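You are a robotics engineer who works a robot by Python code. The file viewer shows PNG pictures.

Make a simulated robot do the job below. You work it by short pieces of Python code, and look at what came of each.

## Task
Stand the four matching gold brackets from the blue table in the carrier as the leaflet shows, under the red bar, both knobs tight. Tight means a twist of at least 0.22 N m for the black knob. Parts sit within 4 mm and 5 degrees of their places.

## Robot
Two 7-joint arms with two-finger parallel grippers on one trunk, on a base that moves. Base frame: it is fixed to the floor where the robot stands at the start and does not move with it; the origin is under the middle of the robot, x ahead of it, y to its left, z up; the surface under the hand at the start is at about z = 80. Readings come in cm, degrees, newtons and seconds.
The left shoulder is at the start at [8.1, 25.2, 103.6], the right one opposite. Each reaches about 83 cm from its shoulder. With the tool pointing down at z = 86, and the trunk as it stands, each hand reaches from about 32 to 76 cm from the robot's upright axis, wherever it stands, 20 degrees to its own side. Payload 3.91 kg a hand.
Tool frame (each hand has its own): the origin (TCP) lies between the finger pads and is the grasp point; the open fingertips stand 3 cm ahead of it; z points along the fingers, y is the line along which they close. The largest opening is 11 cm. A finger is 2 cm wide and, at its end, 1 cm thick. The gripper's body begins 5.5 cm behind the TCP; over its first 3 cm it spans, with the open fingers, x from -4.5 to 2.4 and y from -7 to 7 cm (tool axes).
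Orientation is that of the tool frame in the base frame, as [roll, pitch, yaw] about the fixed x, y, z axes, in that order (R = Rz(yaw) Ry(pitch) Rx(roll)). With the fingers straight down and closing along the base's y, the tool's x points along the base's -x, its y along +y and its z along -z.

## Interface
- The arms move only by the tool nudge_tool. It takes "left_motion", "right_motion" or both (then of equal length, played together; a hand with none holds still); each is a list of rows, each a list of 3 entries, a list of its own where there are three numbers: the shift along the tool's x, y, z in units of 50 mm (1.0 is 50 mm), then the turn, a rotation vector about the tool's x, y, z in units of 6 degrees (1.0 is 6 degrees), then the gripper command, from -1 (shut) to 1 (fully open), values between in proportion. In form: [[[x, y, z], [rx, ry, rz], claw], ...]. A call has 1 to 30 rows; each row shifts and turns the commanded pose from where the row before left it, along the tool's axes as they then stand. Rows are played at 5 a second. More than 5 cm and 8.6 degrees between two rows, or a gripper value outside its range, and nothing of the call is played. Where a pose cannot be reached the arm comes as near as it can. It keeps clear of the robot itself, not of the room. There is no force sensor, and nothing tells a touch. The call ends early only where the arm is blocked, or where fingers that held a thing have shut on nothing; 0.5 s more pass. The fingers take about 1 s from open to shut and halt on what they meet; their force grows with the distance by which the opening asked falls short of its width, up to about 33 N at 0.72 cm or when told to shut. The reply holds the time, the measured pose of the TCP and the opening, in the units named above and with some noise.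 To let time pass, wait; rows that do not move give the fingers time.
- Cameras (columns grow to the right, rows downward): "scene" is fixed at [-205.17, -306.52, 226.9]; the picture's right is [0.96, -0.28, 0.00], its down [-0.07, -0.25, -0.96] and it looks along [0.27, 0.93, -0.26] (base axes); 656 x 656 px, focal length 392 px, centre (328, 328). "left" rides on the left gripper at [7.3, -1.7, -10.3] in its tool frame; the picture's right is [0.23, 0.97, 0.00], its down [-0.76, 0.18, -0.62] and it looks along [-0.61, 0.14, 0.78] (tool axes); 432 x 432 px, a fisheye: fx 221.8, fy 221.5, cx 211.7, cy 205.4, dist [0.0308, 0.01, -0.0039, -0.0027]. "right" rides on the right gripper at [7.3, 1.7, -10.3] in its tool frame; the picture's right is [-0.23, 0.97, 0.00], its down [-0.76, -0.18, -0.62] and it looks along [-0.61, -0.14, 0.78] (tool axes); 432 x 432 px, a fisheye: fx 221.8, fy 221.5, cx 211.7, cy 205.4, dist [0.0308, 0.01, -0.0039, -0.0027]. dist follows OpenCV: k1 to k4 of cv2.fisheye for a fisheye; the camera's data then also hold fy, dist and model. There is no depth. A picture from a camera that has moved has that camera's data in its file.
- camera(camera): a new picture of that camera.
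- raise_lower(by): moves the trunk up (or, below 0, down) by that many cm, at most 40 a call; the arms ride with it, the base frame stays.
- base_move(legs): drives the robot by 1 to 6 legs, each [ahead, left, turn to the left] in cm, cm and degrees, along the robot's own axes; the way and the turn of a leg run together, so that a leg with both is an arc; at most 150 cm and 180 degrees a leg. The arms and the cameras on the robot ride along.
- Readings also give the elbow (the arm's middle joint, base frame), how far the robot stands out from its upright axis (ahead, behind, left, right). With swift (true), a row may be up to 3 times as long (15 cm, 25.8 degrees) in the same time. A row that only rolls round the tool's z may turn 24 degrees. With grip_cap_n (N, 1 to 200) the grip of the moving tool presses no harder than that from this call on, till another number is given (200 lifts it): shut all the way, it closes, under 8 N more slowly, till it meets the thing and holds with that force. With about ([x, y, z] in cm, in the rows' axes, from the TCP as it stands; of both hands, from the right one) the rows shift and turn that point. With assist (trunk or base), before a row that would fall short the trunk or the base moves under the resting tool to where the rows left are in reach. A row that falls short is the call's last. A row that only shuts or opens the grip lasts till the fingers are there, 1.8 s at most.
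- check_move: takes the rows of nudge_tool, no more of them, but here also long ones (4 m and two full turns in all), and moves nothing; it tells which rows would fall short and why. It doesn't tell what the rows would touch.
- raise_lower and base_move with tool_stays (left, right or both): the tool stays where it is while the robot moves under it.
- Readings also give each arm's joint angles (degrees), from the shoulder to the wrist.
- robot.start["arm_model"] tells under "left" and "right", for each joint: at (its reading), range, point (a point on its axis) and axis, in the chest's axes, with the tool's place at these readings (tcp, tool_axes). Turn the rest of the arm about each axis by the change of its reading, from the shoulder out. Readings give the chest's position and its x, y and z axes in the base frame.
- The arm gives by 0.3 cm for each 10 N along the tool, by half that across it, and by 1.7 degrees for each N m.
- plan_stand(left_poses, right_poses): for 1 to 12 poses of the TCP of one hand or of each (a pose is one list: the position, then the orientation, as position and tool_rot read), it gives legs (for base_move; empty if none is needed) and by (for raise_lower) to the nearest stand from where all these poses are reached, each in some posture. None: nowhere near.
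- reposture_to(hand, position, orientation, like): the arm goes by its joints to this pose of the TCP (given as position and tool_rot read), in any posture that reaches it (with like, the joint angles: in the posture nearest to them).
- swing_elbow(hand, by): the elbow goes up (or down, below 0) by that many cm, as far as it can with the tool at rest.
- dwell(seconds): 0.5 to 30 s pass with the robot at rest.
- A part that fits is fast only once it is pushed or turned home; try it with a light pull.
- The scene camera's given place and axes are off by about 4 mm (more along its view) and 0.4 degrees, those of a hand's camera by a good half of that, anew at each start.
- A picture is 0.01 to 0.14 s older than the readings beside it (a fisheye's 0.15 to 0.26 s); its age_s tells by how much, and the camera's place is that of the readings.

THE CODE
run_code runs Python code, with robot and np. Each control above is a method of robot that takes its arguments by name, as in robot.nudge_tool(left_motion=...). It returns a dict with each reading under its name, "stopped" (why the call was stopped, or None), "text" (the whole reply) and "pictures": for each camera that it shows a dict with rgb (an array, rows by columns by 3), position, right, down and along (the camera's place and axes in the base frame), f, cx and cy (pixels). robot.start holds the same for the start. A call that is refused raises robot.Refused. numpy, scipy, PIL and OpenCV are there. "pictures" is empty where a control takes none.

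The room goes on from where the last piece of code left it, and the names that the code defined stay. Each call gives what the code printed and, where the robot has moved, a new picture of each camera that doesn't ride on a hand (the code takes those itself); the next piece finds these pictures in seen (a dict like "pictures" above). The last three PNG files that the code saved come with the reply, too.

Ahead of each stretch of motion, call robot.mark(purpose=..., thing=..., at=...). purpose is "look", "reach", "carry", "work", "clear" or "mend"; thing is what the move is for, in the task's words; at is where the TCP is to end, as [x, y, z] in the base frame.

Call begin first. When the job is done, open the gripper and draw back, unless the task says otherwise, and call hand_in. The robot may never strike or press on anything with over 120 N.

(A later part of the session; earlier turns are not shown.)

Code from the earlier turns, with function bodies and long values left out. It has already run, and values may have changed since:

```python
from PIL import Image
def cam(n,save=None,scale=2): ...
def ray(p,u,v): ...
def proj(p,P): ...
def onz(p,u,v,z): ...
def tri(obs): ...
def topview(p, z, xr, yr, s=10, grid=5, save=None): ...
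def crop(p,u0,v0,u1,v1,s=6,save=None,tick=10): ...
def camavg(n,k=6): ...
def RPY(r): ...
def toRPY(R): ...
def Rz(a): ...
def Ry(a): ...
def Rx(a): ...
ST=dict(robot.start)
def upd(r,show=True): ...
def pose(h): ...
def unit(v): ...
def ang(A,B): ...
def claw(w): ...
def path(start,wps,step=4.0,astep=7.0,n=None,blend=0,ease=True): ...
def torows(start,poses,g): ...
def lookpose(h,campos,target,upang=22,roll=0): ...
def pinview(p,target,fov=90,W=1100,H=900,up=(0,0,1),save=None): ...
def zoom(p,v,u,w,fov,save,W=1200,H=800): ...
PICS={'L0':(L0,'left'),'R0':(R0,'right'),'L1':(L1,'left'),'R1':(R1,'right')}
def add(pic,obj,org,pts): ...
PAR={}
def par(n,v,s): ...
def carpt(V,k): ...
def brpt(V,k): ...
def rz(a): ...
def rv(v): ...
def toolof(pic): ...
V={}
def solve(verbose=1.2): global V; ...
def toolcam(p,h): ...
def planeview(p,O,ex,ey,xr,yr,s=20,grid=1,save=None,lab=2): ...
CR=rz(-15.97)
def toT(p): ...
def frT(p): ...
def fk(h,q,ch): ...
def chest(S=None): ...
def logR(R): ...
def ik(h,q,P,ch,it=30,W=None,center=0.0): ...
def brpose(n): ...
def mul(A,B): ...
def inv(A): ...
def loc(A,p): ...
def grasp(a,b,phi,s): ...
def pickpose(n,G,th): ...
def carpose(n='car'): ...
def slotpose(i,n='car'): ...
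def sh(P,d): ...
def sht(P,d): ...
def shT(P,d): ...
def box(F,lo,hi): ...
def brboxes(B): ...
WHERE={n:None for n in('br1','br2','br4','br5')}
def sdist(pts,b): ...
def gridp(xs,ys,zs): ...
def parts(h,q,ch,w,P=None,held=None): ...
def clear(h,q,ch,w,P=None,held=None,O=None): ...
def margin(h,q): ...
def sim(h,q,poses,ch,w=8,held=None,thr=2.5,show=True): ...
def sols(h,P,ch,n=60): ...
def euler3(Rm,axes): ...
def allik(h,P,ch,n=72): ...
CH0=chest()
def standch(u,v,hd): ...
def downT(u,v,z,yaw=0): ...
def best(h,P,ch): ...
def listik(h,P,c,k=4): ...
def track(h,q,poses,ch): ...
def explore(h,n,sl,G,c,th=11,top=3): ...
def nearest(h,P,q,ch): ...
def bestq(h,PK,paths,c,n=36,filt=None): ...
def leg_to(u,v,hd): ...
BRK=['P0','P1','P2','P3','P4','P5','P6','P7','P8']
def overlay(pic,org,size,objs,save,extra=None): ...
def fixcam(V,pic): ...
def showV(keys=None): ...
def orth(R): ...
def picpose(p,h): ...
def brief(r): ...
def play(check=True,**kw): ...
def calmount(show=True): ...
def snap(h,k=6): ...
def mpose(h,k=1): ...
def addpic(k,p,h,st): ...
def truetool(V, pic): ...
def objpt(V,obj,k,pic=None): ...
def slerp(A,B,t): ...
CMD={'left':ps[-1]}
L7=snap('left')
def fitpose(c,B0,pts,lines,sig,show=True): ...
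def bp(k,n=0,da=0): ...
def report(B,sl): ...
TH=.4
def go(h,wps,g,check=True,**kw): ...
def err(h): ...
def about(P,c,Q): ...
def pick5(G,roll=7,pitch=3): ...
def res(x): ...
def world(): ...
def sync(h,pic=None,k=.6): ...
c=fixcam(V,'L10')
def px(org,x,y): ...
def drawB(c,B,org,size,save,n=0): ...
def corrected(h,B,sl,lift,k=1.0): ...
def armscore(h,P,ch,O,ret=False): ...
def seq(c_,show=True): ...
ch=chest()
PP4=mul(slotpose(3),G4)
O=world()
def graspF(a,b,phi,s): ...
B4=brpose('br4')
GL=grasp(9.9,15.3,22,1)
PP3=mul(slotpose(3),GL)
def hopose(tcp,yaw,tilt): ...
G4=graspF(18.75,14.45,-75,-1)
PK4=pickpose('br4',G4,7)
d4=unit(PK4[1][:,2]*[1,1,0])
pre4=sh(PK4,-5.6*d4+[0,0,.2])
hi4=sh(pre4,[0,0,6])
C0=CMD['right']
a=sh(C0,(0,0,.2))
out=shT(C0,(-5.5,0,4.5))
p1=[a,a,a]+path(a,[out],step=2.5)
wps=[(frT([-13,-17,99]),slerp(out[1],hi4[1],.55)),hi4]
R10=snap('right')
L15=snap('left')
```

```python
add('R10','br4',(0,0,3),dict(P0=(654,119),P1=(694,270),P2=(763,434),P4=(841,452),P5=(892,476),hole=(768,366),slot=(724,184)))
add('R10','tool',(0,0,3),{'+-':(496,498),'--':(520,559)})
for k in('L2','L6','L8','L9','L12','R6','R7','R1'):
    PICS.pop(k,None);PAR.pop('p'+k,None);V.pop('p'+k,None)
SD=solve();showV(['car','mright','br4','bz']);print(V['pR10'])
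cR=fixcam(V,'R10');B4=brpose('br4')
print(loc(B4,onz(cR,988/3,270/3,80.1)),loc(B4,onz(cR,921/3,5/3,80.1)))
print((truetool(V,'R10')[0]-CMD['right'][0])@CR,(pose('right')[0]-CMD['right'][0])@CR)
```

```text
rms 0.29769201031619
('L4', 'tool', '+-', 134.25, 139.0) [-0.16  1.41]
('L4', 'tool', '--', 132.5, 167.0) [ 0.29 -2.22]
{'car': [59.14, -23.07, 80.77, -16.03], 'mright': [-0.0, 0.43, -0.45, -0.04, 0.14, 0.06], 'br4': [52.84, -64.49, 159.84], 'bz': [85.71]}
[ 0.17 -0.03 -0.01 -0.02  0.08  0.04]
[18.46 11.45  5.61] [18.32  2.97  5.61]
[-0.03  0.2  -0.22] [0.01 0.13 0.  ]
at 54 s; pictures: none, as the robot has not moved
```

```python
sync('right','R10')
G4=graspF(18.8,14.35,-75,-1);PK4=pickpose('br4',G4,7);pre4=sh(PK4,-5.3*d4+[0,0,.1])
sim('right',ST['right_joint angles'],path(CMD['right'],[pre4,PK4],step=1.8,blend=.7),chest(),w=6.2,thr=3)
r=go('right',[pre4,PK4],claw(6.2),step=1.8,blend=.7)
R11=snap('right');addpic('R11',R11,'right','sA')
overlay('R11',(100,0,4),(300,260),['br4'],'a.png')
```

```text
q [ 36.  27. -55. 122. -58. -88. -13.] err 0.000 marg 11.0 J4 jstep 3 elbowT [-44. -47.  84.] {('finger', 'table'): 1.8, ('finger', 'supbr4'): 0.5, ('finger', 'br4'): 1.0, ('body', 'table'): 1.5}
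t 56.4 stopped None
left [ -1.84   9.01 108.8 ] [-179.9, 7.8, 164.0] w 2.61 [126.5, 25.0, -83.0, 77.7, 91.1, -97.7, 48.0] elb [-26.  30. 121.]
right [-12.37 -25.69  86.54] [-97.0, 0.3, -125.1] w 6.25 [36.3, 27.5, -54.7, 121.5, -57.4, -87.6, -13.2] elb [-43. -47.  85.]
  > right joints allow a turn about the tool's z of: [200.0, -180.0]
right meas-cmd (table axes) [ 0.03 -0.06  0.04] rot [ 0.44 -0.2   0.12]
R11 (100, 0, 4) {'br4.P0': (328, 197), 'br4.P1': (395, 432), 'br4.P2': (476, 714), 'br4.P3': (503, 795), 'br4.P4': (557, 792), 'br4.P5': (603, 888), 'br4.hole': (454, 623), 'br4.slot': (369, 318)}
at 56 s; pictures: scene, a.png
```

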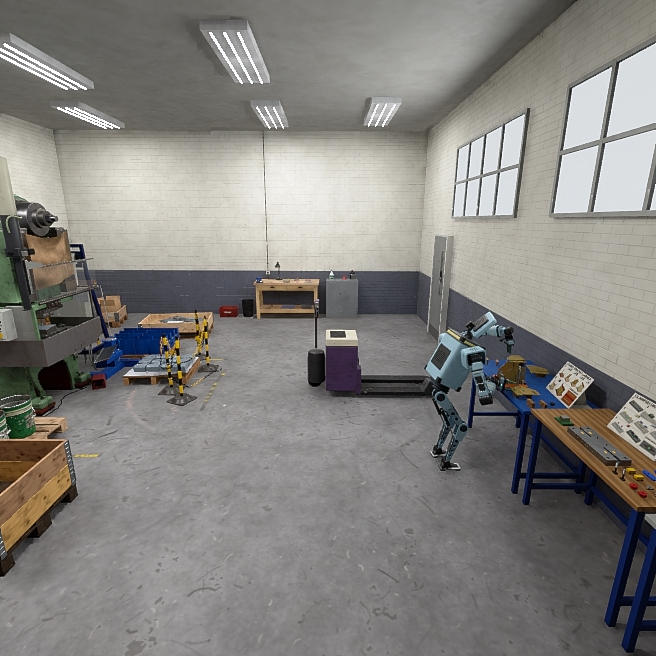

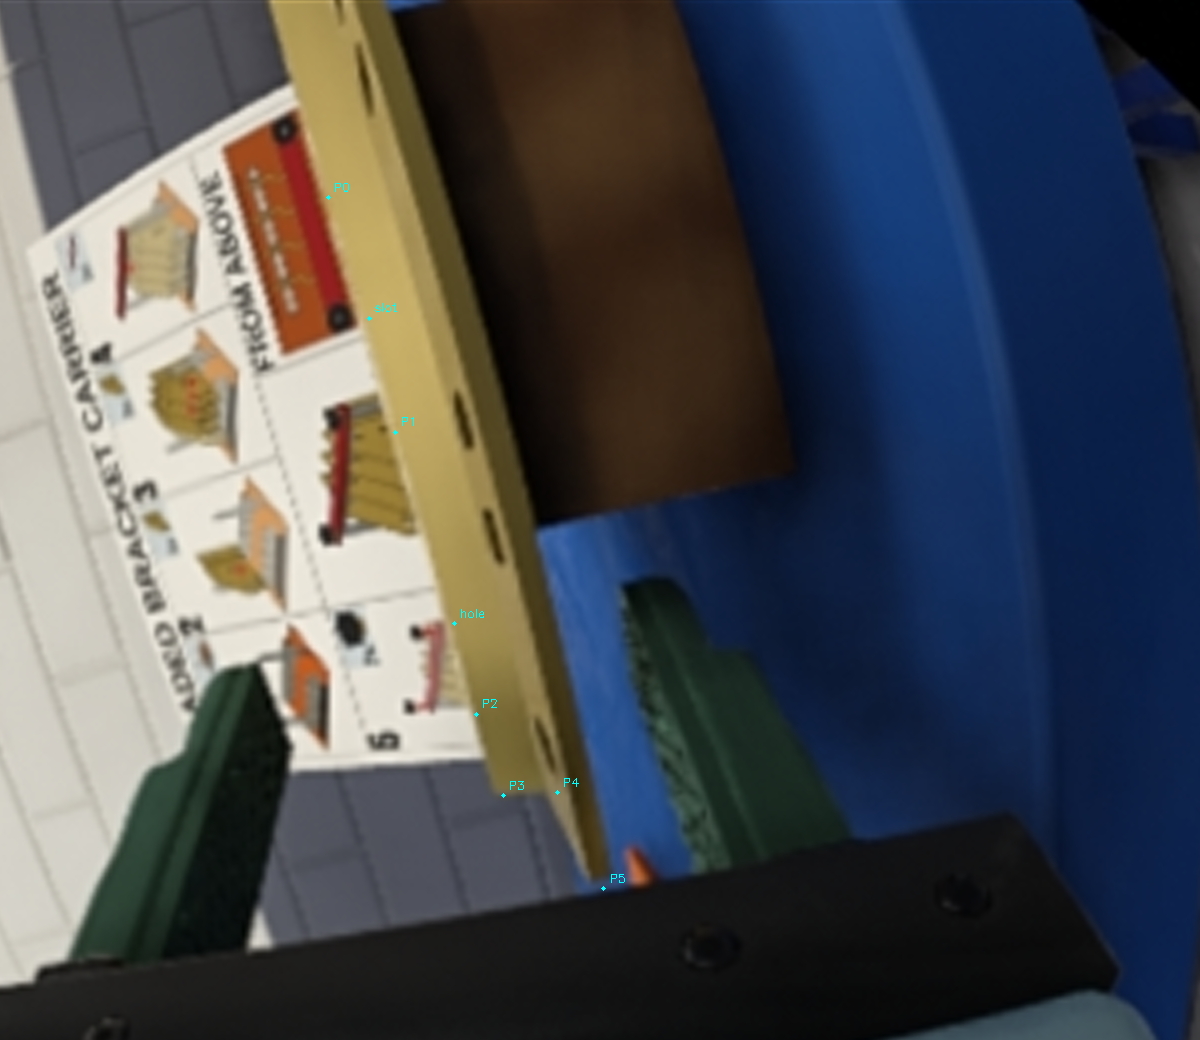

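```python
add('R11','br4',(100,0,4),dict(P3=(493,794),P4=(546,791),P5=(590,884)))
C0=CMD['right'];ps=path(C0,[sh(C0,(0,0,.5))],n=6,ease=False);ps+=[ps[-1]]
r=play(right_motion=torows(C0,ps,[claw(w) for w in(5.1,4.1,3.1,2.1,1.2,0,0)]));CMD['right']=ps[-1];err('right')
R12=snap('right');addpic('R12',R12,'right','sA');WHERE['br4']='hand'
B=mul(picpose(R12,'right'),inv(G4))
overlay('R12',(100,0,4),(300,260),[],'a.png',{k:B[0]+B[1]@brpt(V,k) for k in BRK+['hole','slot']})
```

```text
t 59.9 stopped None
left [ -1.8    8.96 108.83] [-179.9, 7.8, 164.0] w 2.61 [126.5, 24.9, -83.0, 77.6, 91.0, -97.7, 48.0] elb [-26.  30. 121.]
right [-12.33 -25.6   86.86] [-97.6, 0.3, -125.1] w 0.4 [36.4, 27.3, -54.3, 122.3, -56.7, -88.0, -14.4] elb [-43. -47.  84.]
  > right joints allow a turn about the tool's z of: [200.0, -180.0]
right meas-cmd (table axes) [ 0.05  0.03 -0.29] rot [0.35 0.57 0.16]
R12 (100, 0, 4) {'P0': (348, 192), 'P1': (405, 429), 'P2': (444, 719), 'P3': (427, 809), 'P4': (476, 811), 'P5': (469, 919), 'P8': (229, 7), 'hole': (407, 632), 'slot': (332, 326)}
at 60 s; pictures: scene, a.png
```

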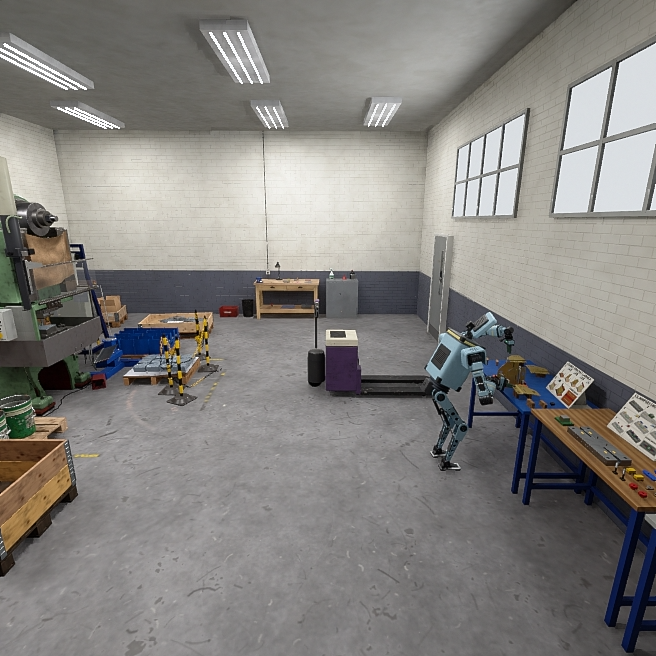

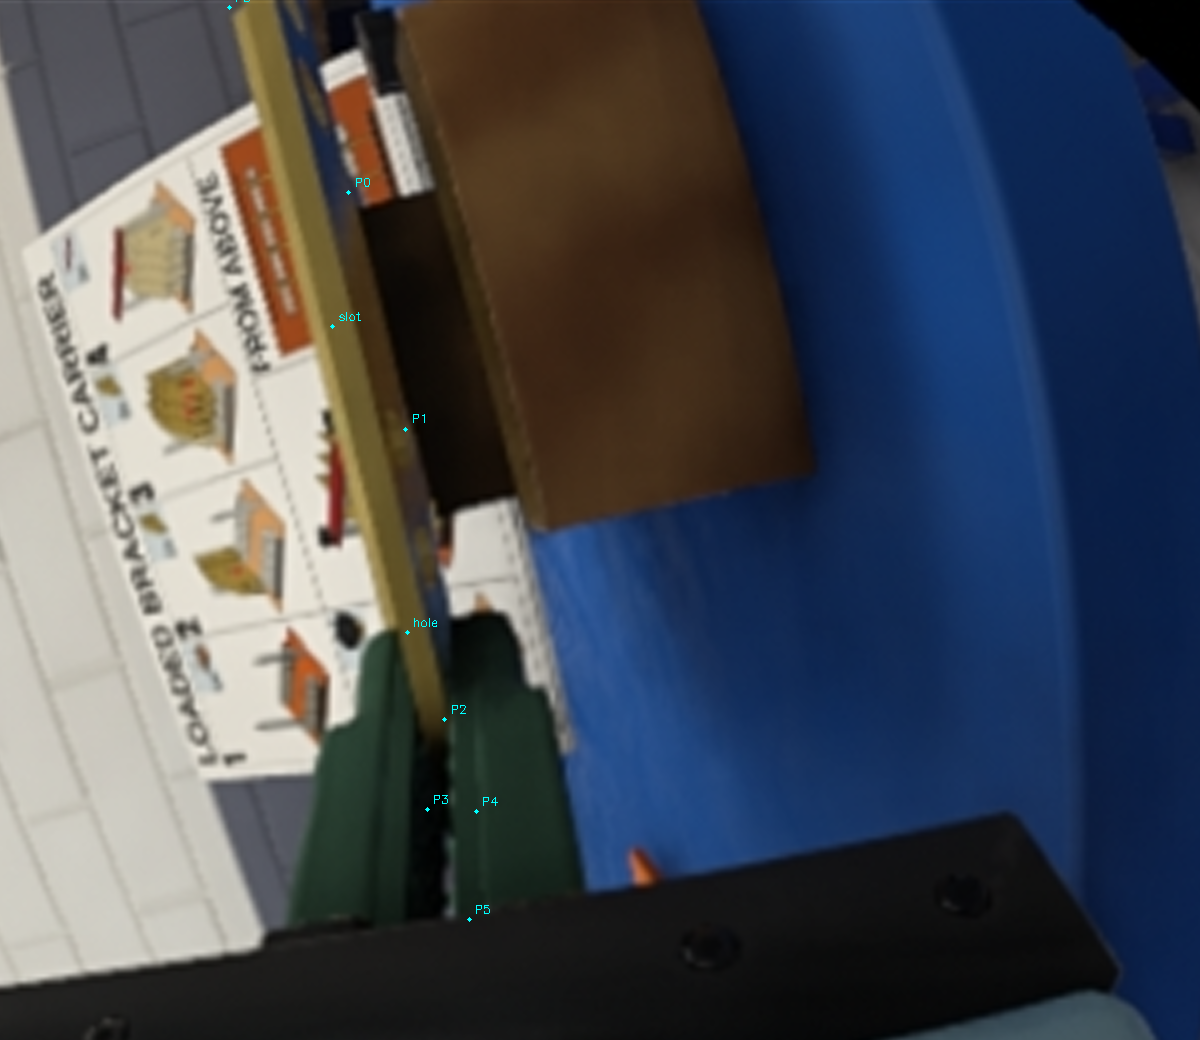

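```python
C0=CMD['right'];HO=hopose([0,-7,112],72,22);HR=mul(HO,G4);HL=mul(HO,GL)
wR=[sh(C0,CR@[1,0,5]),(frT([-2,-27,104]),slerp(C0[1],HR[1],.33)),(frT([-1,-23,110]),slerp(C0[1],HR[1],.62)),HR]
pR=path(C0,wR,blend=1.2,step=2.8,astep=6);n=len(pR)
preL=sht(HL,(0,3.5,-7.5))
pL=path(CMD['left'],[preL],n=n);print(n,toT(preL[0]))
sim('right',ST['right_joint angles'],pR,chest(),w=.4,held=G4,thr=6)
sim('left',ST['left_joint angles'],pL,chest(),w=4.5,thr=6)
def handgap(PL_,PR_,wl,wr,hl=None,hr=None):
    A_=parts('left',np.zeros(7),CH0,wl,PL_,hl);B_=parts('right',np.zeros(7),CH0,wr,PR_,hr);o=[]
    for k in A_:
        for m in B_:
            if k in('fore','upper','wrist') or m in('fore','upper','wrist'): continue
            o.append((round(float(np.linalg.norm(A_[k][0][:,None]-B_[m][0][None],axis=-1).min()-A_[k][1]-B_[m][1]),1),k,m))
    return min(o)
print(min(handgap(a,b,4.5,.4,None,G4) for a,b in zip(pL,pR)),handgap(HL,HR,4.5,4.5))
gL=[claw(w) for w in np.interp(np.arange(n),[n-9,n-4],[2.6,4.6])]
print(robot.check_move(right_motion=torows(C0,pR,-1),left_motion=torows(CMD['left'],pL,gL))['text'])
```

```text
17 [ -3.7   -2.46 117.85]
 q [ 74.  43. -41. 119.  55. -35. -55.] err 0.000 marg 11.0 J4 jstep 9 elbowT [-29. -54.  99.] {('finger', 'supbr4'): 2.3, ('body', 'table'): 3.4, ('held', 'supbr4'): 2.2}
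 q [129.  40. -87. 110.  66. -34. -42.] err 0.000 marg 18.0 J6 jstep 10 elbowT [-31.  37. 120.] {('finger', 'posts'): 5.9}
(2.6, 'finger', 'held') (4.0, 'finger', 'finger')
every row is in reach
at 60 s; pictures: scene
```

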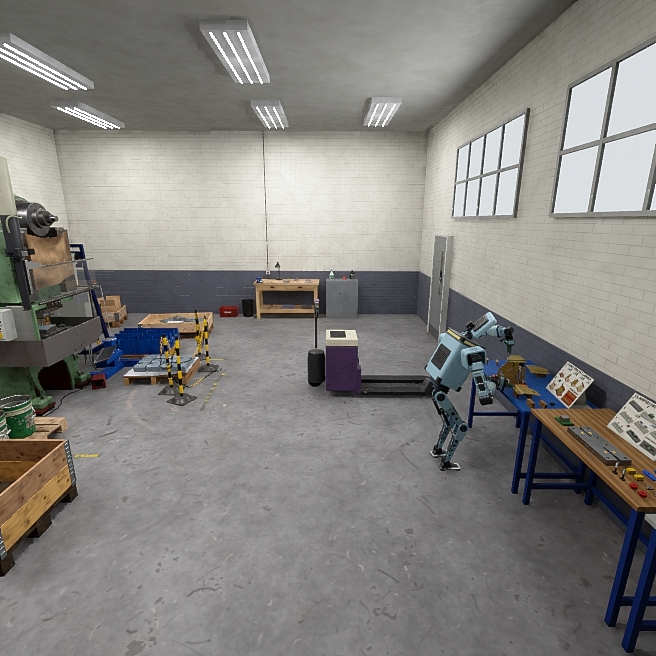

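```python
n=20
pR=path(C0,wR,blend=1.2,step=2.8,astep=6,n=n);pL=path(CMD['left'],[preL],n=n);gL=[claw(w) for w in np.interp(np.arange(n),[n-9,n-4],[2.6,4.6])]
robot.mark(purpose='carry',thing='gold bracket (right of the carrier), passed to the left hand because the carrier blocks its top edge',at=HR[0].tolist())
r=play(right_motion=torows(C0,pR,-1),left_motion=torows(CMD['left'],pL,gL));CMD['right']=pR[-1];CMD['left']=pL[-1];err('right');err('left')
R13=snap('right');L16=snap('left');addpic('L16',L16,'left','sA')
B=mul(picpose(R13,'right'),inv(G4))
overlay('L16',(60,0,4),(300,260),[],'a.png',{k:B[0]+B[1]@brpt(V,k) for k in BRK+['hole','slot']})
crop(R13,100,0,400,260,4,'b.png',tick=0);
```

```text
t 65.2 stopped None
left [ -3.63  -2.45 117.72] [110.5, 8.0, 31.6] w 4.6 [128.7, 40.0, -88.3, 110.7, 64.7, -33.2, -40.6] elb [-31.  37. 121.]
right [ -2.75 -15.51 110.65] [-96.3, 21.4, -54.5] w 0.4 [74.6, 43.3, -41.1, 118.8, 54.5, -34.6, -54.2] elb [-29. -54.  99.]
  > left joints allow a turn about the tool's z of: [270.0, -270.0]
  > right joints allow a turn about the tool's z of: [260.0, -270.0]
right meas-cmd (table axes) [-0.23  0.1   0.14] rot [-0.    0.24 -0.16]
left meas-cmd (table axes) [ 0.16 -0.25 -0.18] rot [-0.18 -0.05  0.35]
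L16 (60, 0, 4) {'P2': (455, 536), 'P3': (433, 730), 'P4': (389, 736), 'P5': (388, 821), 'P6': (482, 456), 'P7': (497, 367), 'P8': (528, 359), 'hole': (468, 543), 'slot': (514, 378)}
at 65 s; pictures: scene, a.png, b.png
```

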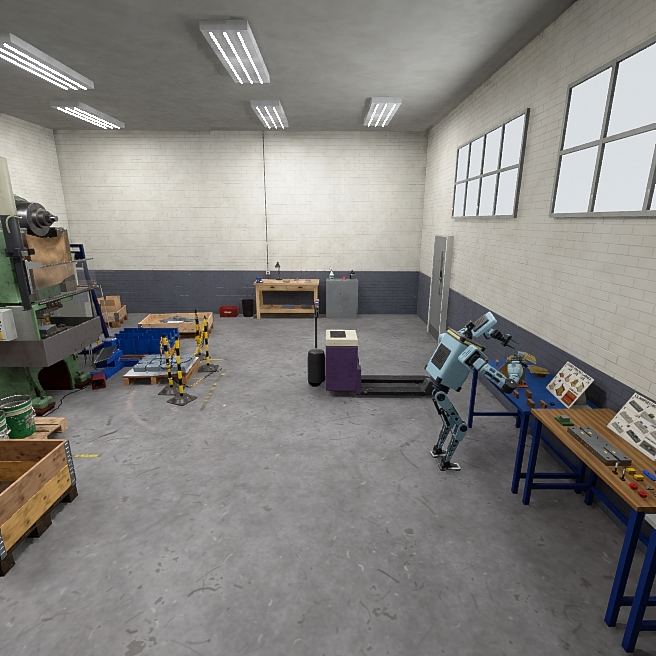

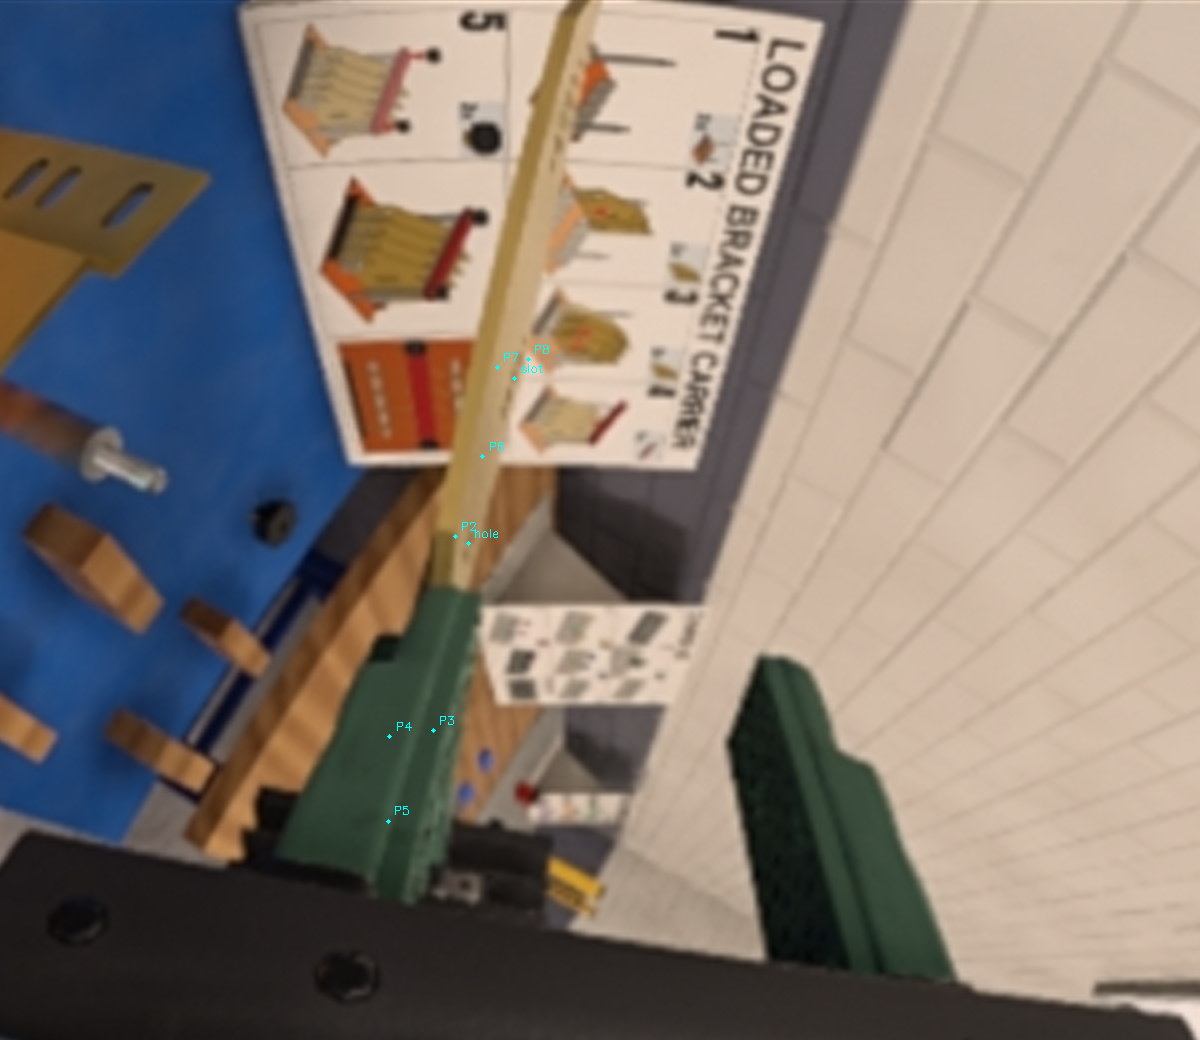

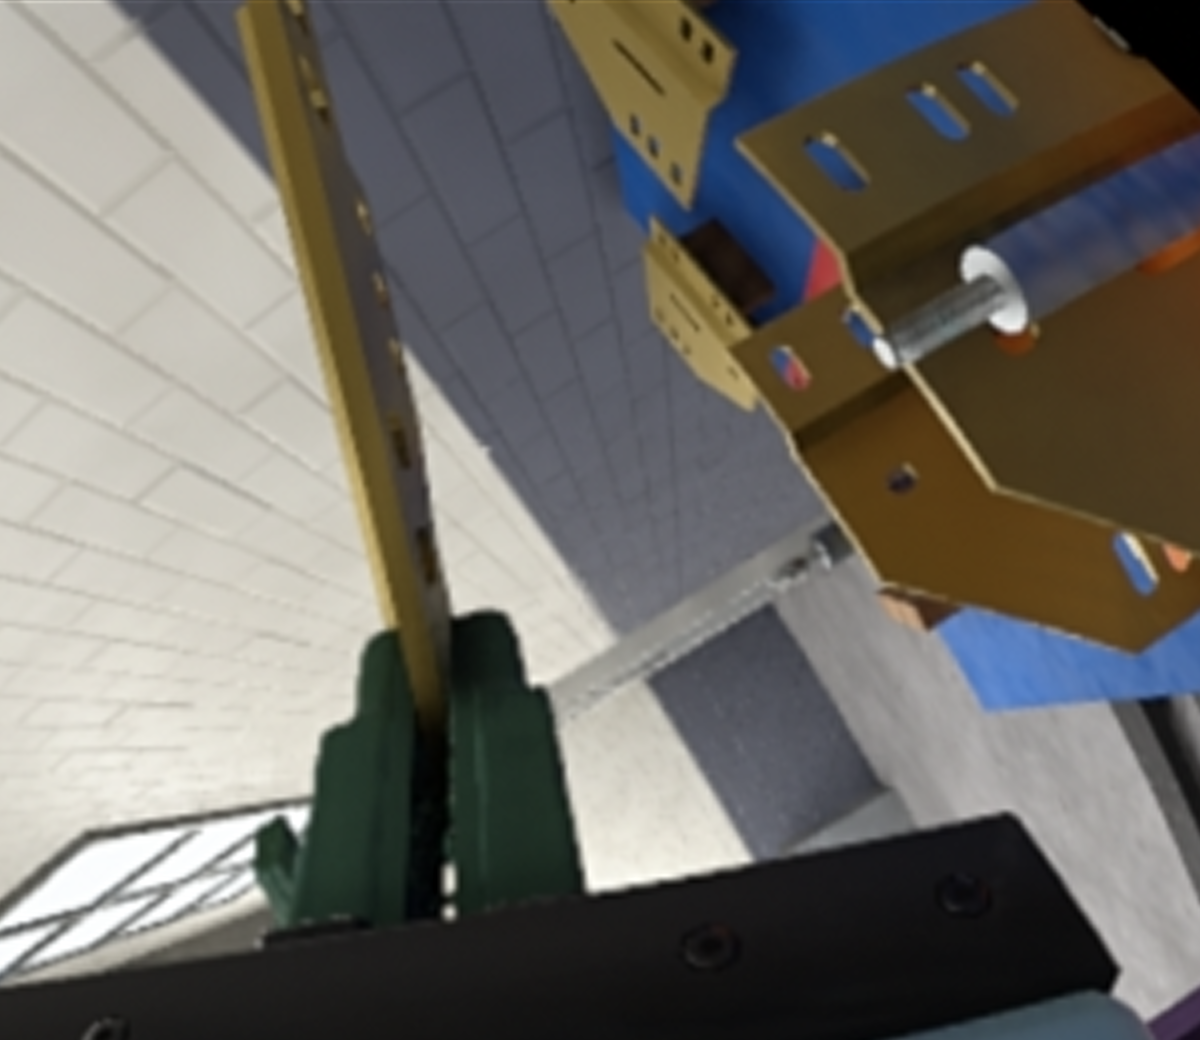

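```python
cL=fixcam(V,'L16');o=(60,0,4)
B=fitpose(cL,B,[(bp('P2'),px(o,456,531),.6),(bp('P1'),px(o,581,12),1)],[(bp('P0'),bp('P8'),[px(o,602,5),px(o,530,335)]),(bp('P1',TH),bp('P2',TH),[px(o,560,20),px(o,500,255),px(o,438,525)])],[.3,.3,.3,.5,.5,1])
HLt=mul(B,GL);T=picpose(L16,'left')
tgt=mul(mul(HLt,inv(T)),CMD['left'])
robot.mark(purpose='reach',thing='gold bracket held by the right hand',at=HLt[0].tolist())
r=go('left',[sht(tgt,(0,.2,-6.2)),tgt],claw(4.6),step=1.8,blend=.6)
L17=snap('left');addpic('L17',L17,'left','sA')
overlay('L17',(60,0,4),(300,260),[],'a.png',{k:B[0]+B[1]@bp(k,TH) for k in BRK+['hole','slot']})
a=crop(L17,170,0,290,230,5,tick=10);b=crop(L7,170,0,290,230,5,tick=10);Image.fromarray(np.hstack([a,b])).save('b.png')
```

```text
dx [ 0.25 -0.32  0.   -0.41  0.07  0.8 ] sd [0.11 0.18 0.03 0.19 0.26 0.84] 
res [ 0.8  0.4  0.7 -0.4  0.3  0.1  0.3 -1.3 -0.3  0.8 -1.1  0.  -0.8  0.1  0.8]
t 67.0 stopped None
left [ -0.06  -7.04 112.05] [111.3, 8.8, 30.4] w 4.6 [121.4, 31.0, -89.4, 101.8, 57.9, -29.8, -40.1] elb [-28.  33. 117.]
right [ -2.76 -15.49 110.66] [-96.3, 21.4, -54.4] w 0.4 [74.6, 43.3, -41.1, 118.8, 54.5, -34.6, -54.2] elb [-29. -54.  99.]
  > left joints allow a turn about the tool's z of: [280.0, -270.0]
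left meas-cmd (table axes) [ 0.13 -0.24 -0.15] rot [0.02 0.22 0.3 ]
L17 (60, 0, 4) {'P2': (620, 789), 'P3': (541, 965), 'P4': (480, 966), 'P5': (465, 1026), 'P6': (554, 524), 'P7': (579, 420), 'P8': (618, 412), 'hole': (593, 723), 'slot': (627, 458)}
at 67 s; pictures: scene, a.png, b.png
```

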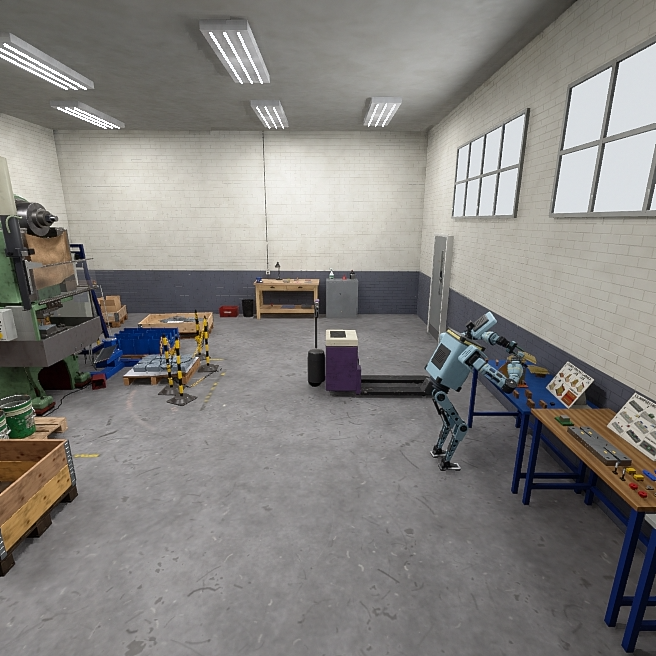

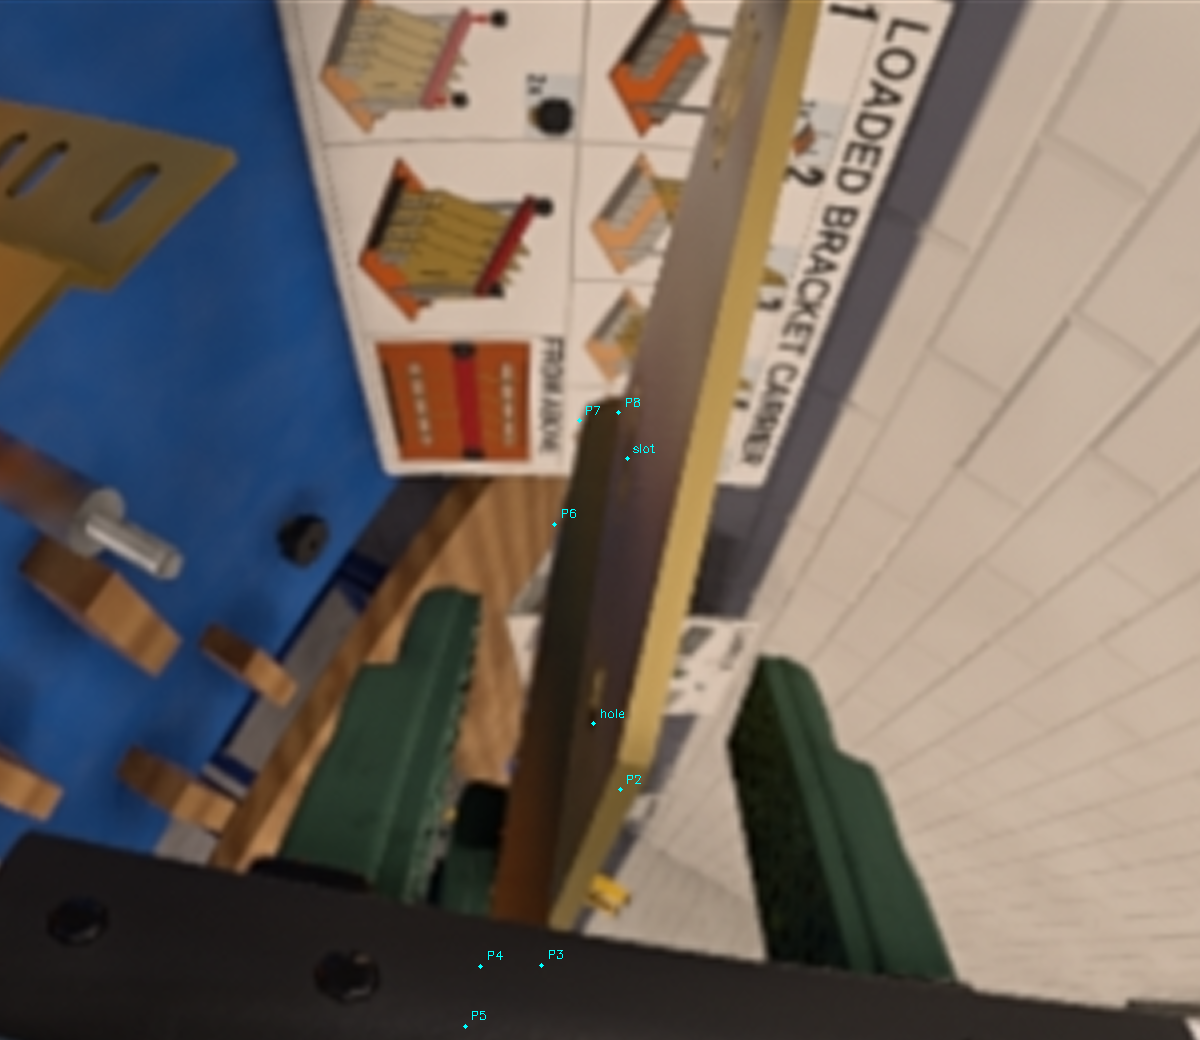

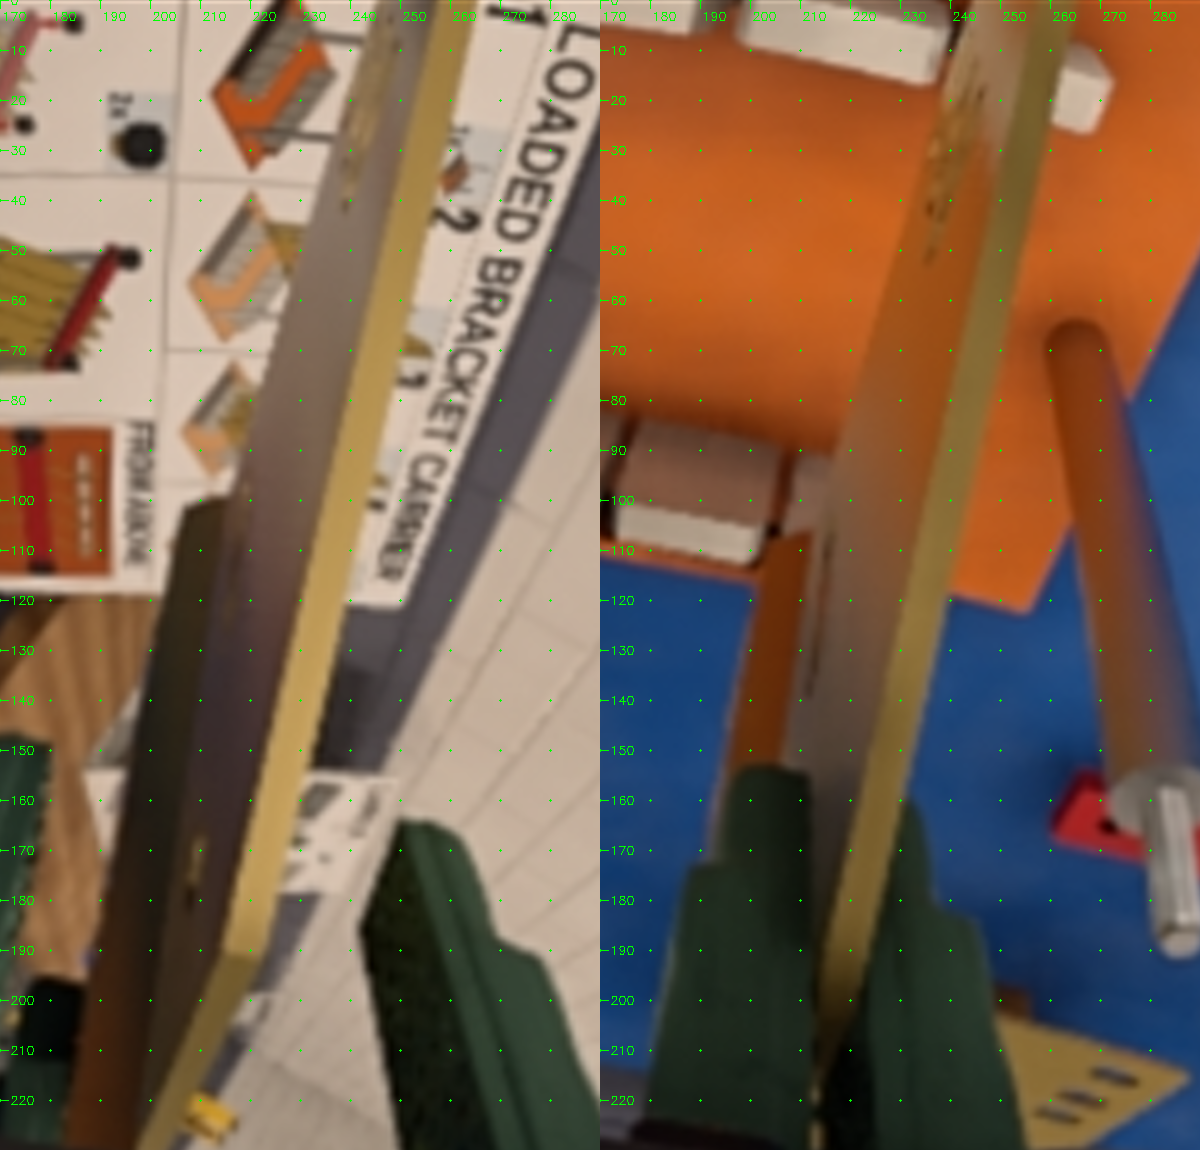

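```python
Zr=[[0,0,0],[0,0,0]]
r=play(left_motion=[Zr+[claw(w)] for w in(3.3,2.2,1.2,0,0)]);err('left');err('right')
L18=snap('left')
a=crop(L18,170,0,290,230,5,tick=10);b=crop(L17,170,0,290,230,5,tick=10);Image.fromarray(np.hstack([a,b])).save('b.png')
# plan: the right hand lets go and draws back, then watches from the right while the left hand carries
cL=fixcam(V,'L17');T17=picpose(L17,'left')
B=fitpose(cL,B,[(bp('P8',TH,-.22),(215.3,99.3),.6),(bp('P7',TH,-.22),(206.7,101.3),.6),(bp('P2',TH/2),(218,191),.7),((4.57,6.68,TH),(238.8,42.3),1),((11.5,14.25,TH),(207.6,182),1.2)],
 [(bp('P1',TH),bp('P2',TH),[(257.5,0),(236.3,90),(222.8,150)]),(bp('P1'),bp('P2'),[(266,0),(245,90),(231.5,150)]),(bp('P0',TH),bp('P8',TH),[(245,0),(218,89)])],[.5,.5,.1,.5,.5,2])
HB=mul(inv(T17),B);print(inv(HB)[0],toRPY(inv(HB)[1]),toRPY(GL[1]))
PP3=mul(slotpose(3),inv(HB));PP3c=about(sh(PP3,(0,0,.25)),PP3[0],rv(-CR[:,1]*.3))
outR=sht(CMD['right'],(0,0,-6.5))
WATCH=lookpose('right',frT([-3,-36,114]),frT([-1.5,-3,92]),22);print(toT(WATCH[0]),WATCH[1][:,2]@CR)
q=sim('right',ST['right_joint angles'],path(CMD['right'],[outR]),chest(),w=4)
pR=path(outR,[WATCH],n=20);pL=path(CMD['left'],[(frT([-1,-3.5,116.5]),slerp(CMD['left'][1],PP3c[1],.6)),sh(PP3c,(0,0,21)),sh(PP3c,(0,0,6.6))],blend=1,n=20)
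q=sim('right',q,pR,chest(),w=6,thr=5);sim('left',ST['left_joint angles'],pL,chest(),w=.4,held=inv(HB),thr=5)
print(min(handgap(a,b,.4,6,inv(HB)) for a,b in zip(pL,pR)),len(path(outR,[WATCH])))
```

```text
t 69.0 stopped None
left [ -0.08  -7.03 112.09] [111.2, 9.1, 30.5] w 0.4 [121.3, 31.1, -89.2, 101.9, 57.7, -29.8, -39.8] elb [-27.  33. 117.]
right [ -2.77 -15.48 110.65] [-96.2, 21.6, -54.5] w 0.38 [74.5, 43.3, -41.0, 118.8, 54.5, -34.6, -54.1] elb [-29. -54.  99.]
  > left joints allow a turn about the tool's z of: [280.0, -270.0]
left meas-cmd (table axes) [ 0.11 -0.22 -0.05] rot [-0.25  0.26  0.32]
right meas-cmd (table axes) [-0.08 -0.02  0.11] rot [ 0.07  0.51 -0.13]
dx [-0.05 -0.41  0.07  0.37  0.13 -0.28] sd [0.12 0.1  0.03 0.13 0.16 0.3 ] 
res [ 0.6 -0.6 -1.4 -0.6 -0.1 -0.9 -0.6  0.5 -1.2  2.3 -0.1  0.6  0.1 -1.   0.7  0.1  0.3  0.9 -0.1 -0.8  0.7  0.7  0.3 -0.1]
[ 9.94 15.74  0.1 ] [ -89.28   -0.06 -157.7 ] [ -90.    0. -158.]
[ -2.48 -23.53 110.95] [ 0.03  0.64 -0.77]
 q [ 69.  56. -36. 128.  60. -30. -54.] err 0.000 marg 16.0 J4 jstep 6 elbowT [-34. -60. 101.] {}
 q [103.  42. -49.  89. 103. -89. -48.] err 0.000 marg 17.0 J4 jstep 4 elbowT [-24. -53. 110.] {}
 q [113.  15. -74.  86.  65. -94.  62.] err 0.000 marg 13.0 J6 jstep 9 elbowT [-24.  24. 113.] {('finger', 'br5'): 4.0, ('held', 'carrier'): 2.2, ('held', 'br1'): 2.7, ('held', 'br5'): 3.5}
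(3.0, 'held', 'finger') 11
at 69 s; pictures: scene, b.png
```

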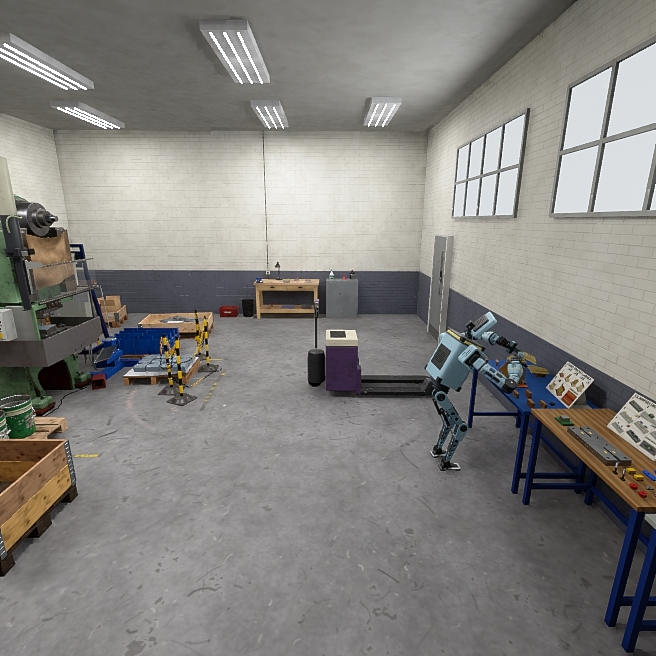

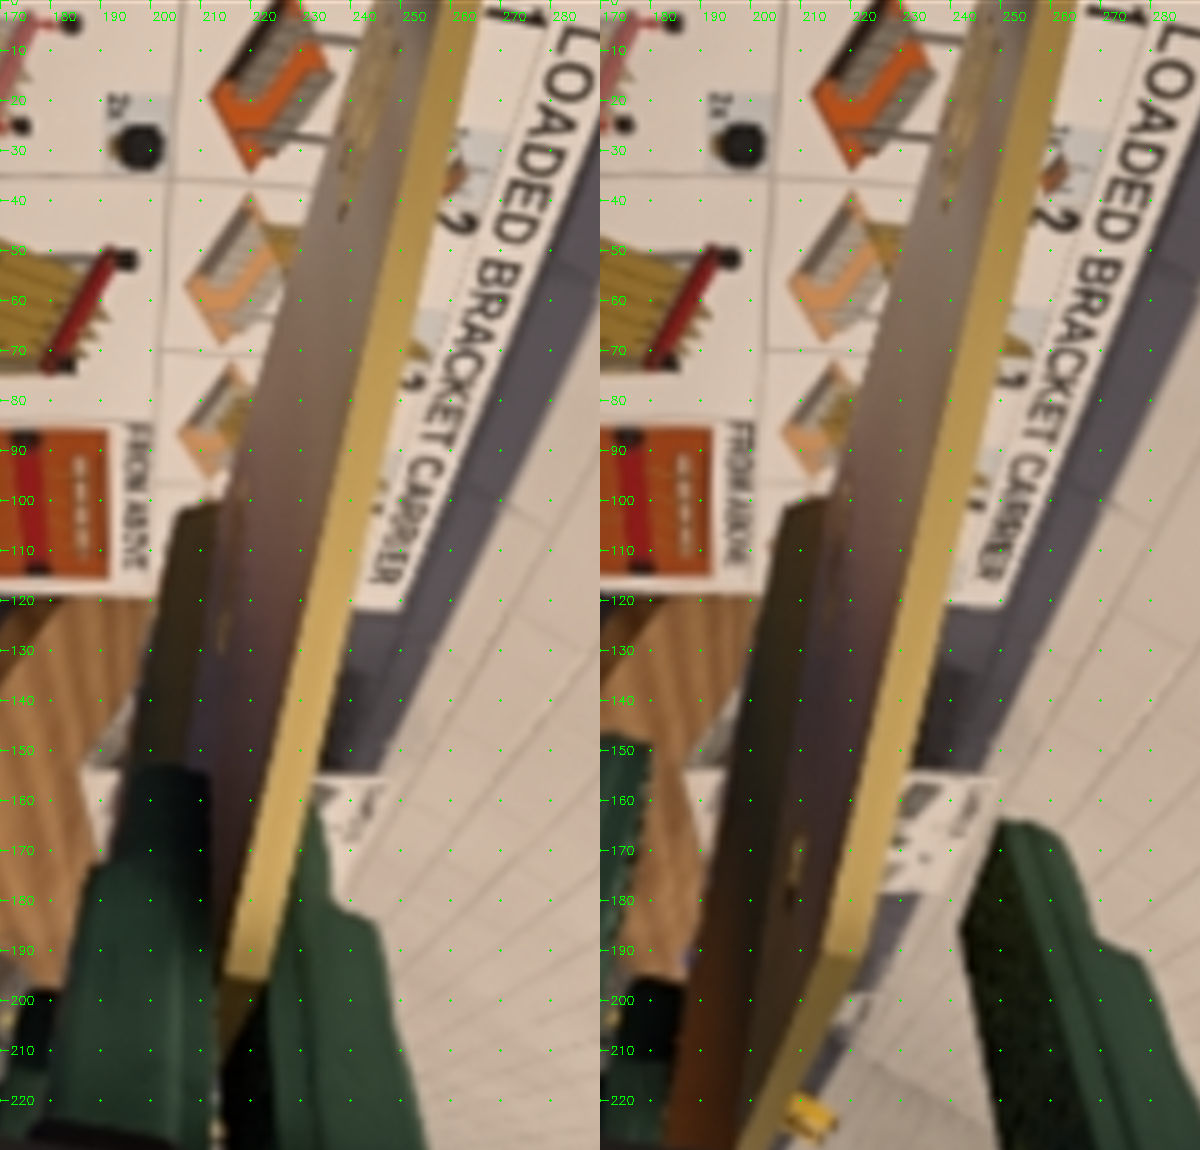

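```python
WATCH=lookpose('right',frT([-3,-39,114]),frT([-1.5,-3,92]),22)
C0=CMD['right'];p1=[C0]*3+path(C0,[outR],step=2.5)
robot.mark(purpose='clear',thing='gold bracket now held by the left hand',at=outR[0].tolist())
r=play(right_motion=torows(C0,p1,claw(4.2)));CMD['right']=p1[-1];err('left')
assert .3<ST['left_grip_width']<.55
pR=path(outR,[WATCH],n=14);pR+=[pR[-1]]*6
print(min(handgap(a,b,.4,6.5,inv(HB)) for a,b in zip(pL,pR)))
robot.mark(purpose='carry',thing='gold bracket to the third slot',at=PP3[0].tolist())
r=play(right_motion=torows(outR,pR,[claw(w) for w in np.interp(np.arange(20),[4,9],[4.2,7])]),left_motion=torows(CMD['left'],pL,-1));CMD['right']=pR[-1];CMD['left']=pL[-1];err('right');err('left')
R14=snap('right');L19=snap('left');addpic('L19',L19,'left','sA');addpic('R14',R14,'right','sA')
B=mul(picpose(L19,'left'),HB);report(B,3)
ex={k:B[0]+B[1]@bp(k,TH) for k in BRK+['hole','slot']};S4=slotpose(4);ex.update({'s'+k:S4[0]+S4[1]@bp(k,TH) for k in BRK})
overlay('L19',(110,0,5),(250,220),['car'],'a.png',ex)
overlay('R14',(110,0,5),(240,220),['car'],'b.png',ex)
```

```text
t 72.0 stopped None
left [ -0.14  -7.18 111.73] [112.5, 9.2, 30.6] w 0.4 [122.1, 30.8, -89.9, 101.5, 59.9, -30.2, -40.9] elb [-28.  32. 118.]
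right [ -6.54 -20.83 111.29] [-95.8, 21.4, -54.2] w 4.2 [69.3, 56.1, -36.5, 127.3, 60.9, -29.9, -54.0] elb [-34. -60. 102.]
  > right joints allow a turn about the tool's z of: [270.0, -260.0]
left meas-cmd (table axes) [ 0.06 -0.33 -0.32] rot [0.5  1.42 0.3 ]
(3.4, 'held', 'finger')
t 76.6 stopped None
left [ -0.98  -2.13 103.13] [-179.4, 22.4, 164.1] w 0.4 [114.0, 14.5, -75.8, 85.3, 66.7, -92.8, 62.1] elb [-24.  24. 114.]
right [ -2.58 -26.78 111.34] [-168.2, 41.1, -91.0] w 6.98 [101.5, 45.3, -47.2, 88.5, 106.5, -89.5, -51.6] elb [-25. -54. 110.]
  > left joints allow a turn about the tool's z of: [230.0, -130.0]
  > right joints allow a turn about the tool's z of: [230.0, -120.0]
right meas-cmd (table axes) [-0.08 -0.   -0.03] rot [ 0.32  0.03 -0.17]
left meas-cmd (table axes) [ 0.04 -0.31 -0.17] rot [0.14 0.21 0.2 ]
P0 [0.06 6.67 0.3 ]
front comb [0.06 6.67 0.29]
rear comb [0.06 6.69 0.25]
top [0.03 6.68 0.31]
L19 (110, 0, 5) {'car.FL': (988, 673), 'car.FR': (137, 465), 'car.kL': (1245, 81), 'car.oL': (886, 668), 'car.oR': (260, 515), 'car.f1': (1084, 209), 'car.f2': (893, 124), 'car.f3': (678, 51), 'car.r1': (812, 612), 'car.r2': (656, 568), 'car.r3': (490, 527), 'car.r4': (321, 492), 'car.pRb': (211, 199), 'car.pLb': (1081, 444), 'P2': (519, 948), 'P6': (447, 641), 'P7': (477, 512), 'P8': (526, 502), 'hole': (490, 876), 'slot': (535, 555), 'sP2': (250, 470), 'sP3': (236, 774), 'sP4': (179, 785), 'sP5': (185, 916), 'sP6': (337, 473), 'sP7': (355, 352), 'sP8': (395, 340)}
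R14 (110, 0, 5) {'car.NR': (812, 162), 'car.NL': (714, 584), 'car.FL': (331, 592), 'car.FR': (184, 185), 'car.kR': (778, 284), 'car.kL': (713, 568), 'car.oL': (319, 580), 'car.oR': (218, 308), 'car.f1': (635, 578), 'car.f2': (641, 524), 'car.f3': (648, 462), 'car.f4': (656, 389), 'car.r1': (359, 574), 'car.r2': (343, 520), 'car.r3': (323, 457), 'car.r4': (300, 384), 'car.pRb': (454, 201), 'car.pRs': (442, 584), 'car.pRt': (440, 667), 'car.pLb': (492, 565), 'car.pLs': (491, 855), 'car.pLt': (491, 907), 'P0': (745, 499), 'P1': (765, 690), 'P2': (550, 905), 'P3': (368, 908), 'P4': (345, 900), 'P5': (224, 904), 'P6': (258, 499), 'P7': (365, 490), 'P8': (384, 505), 'hole': (460, 820), 'slot': (463, 641), 'sP0': (745, 306), 'sP1': (770, 475), 'sP2': (547, 673), 'sP3': (355, 679), 'sP4': (331, 665), 'sP5': (203, 673), 'sP6': (252, 304), 'sP7': (360, 293), 'sP8': (379, 311)}
at 77 s; pictures: scene, a.png, b.png
```

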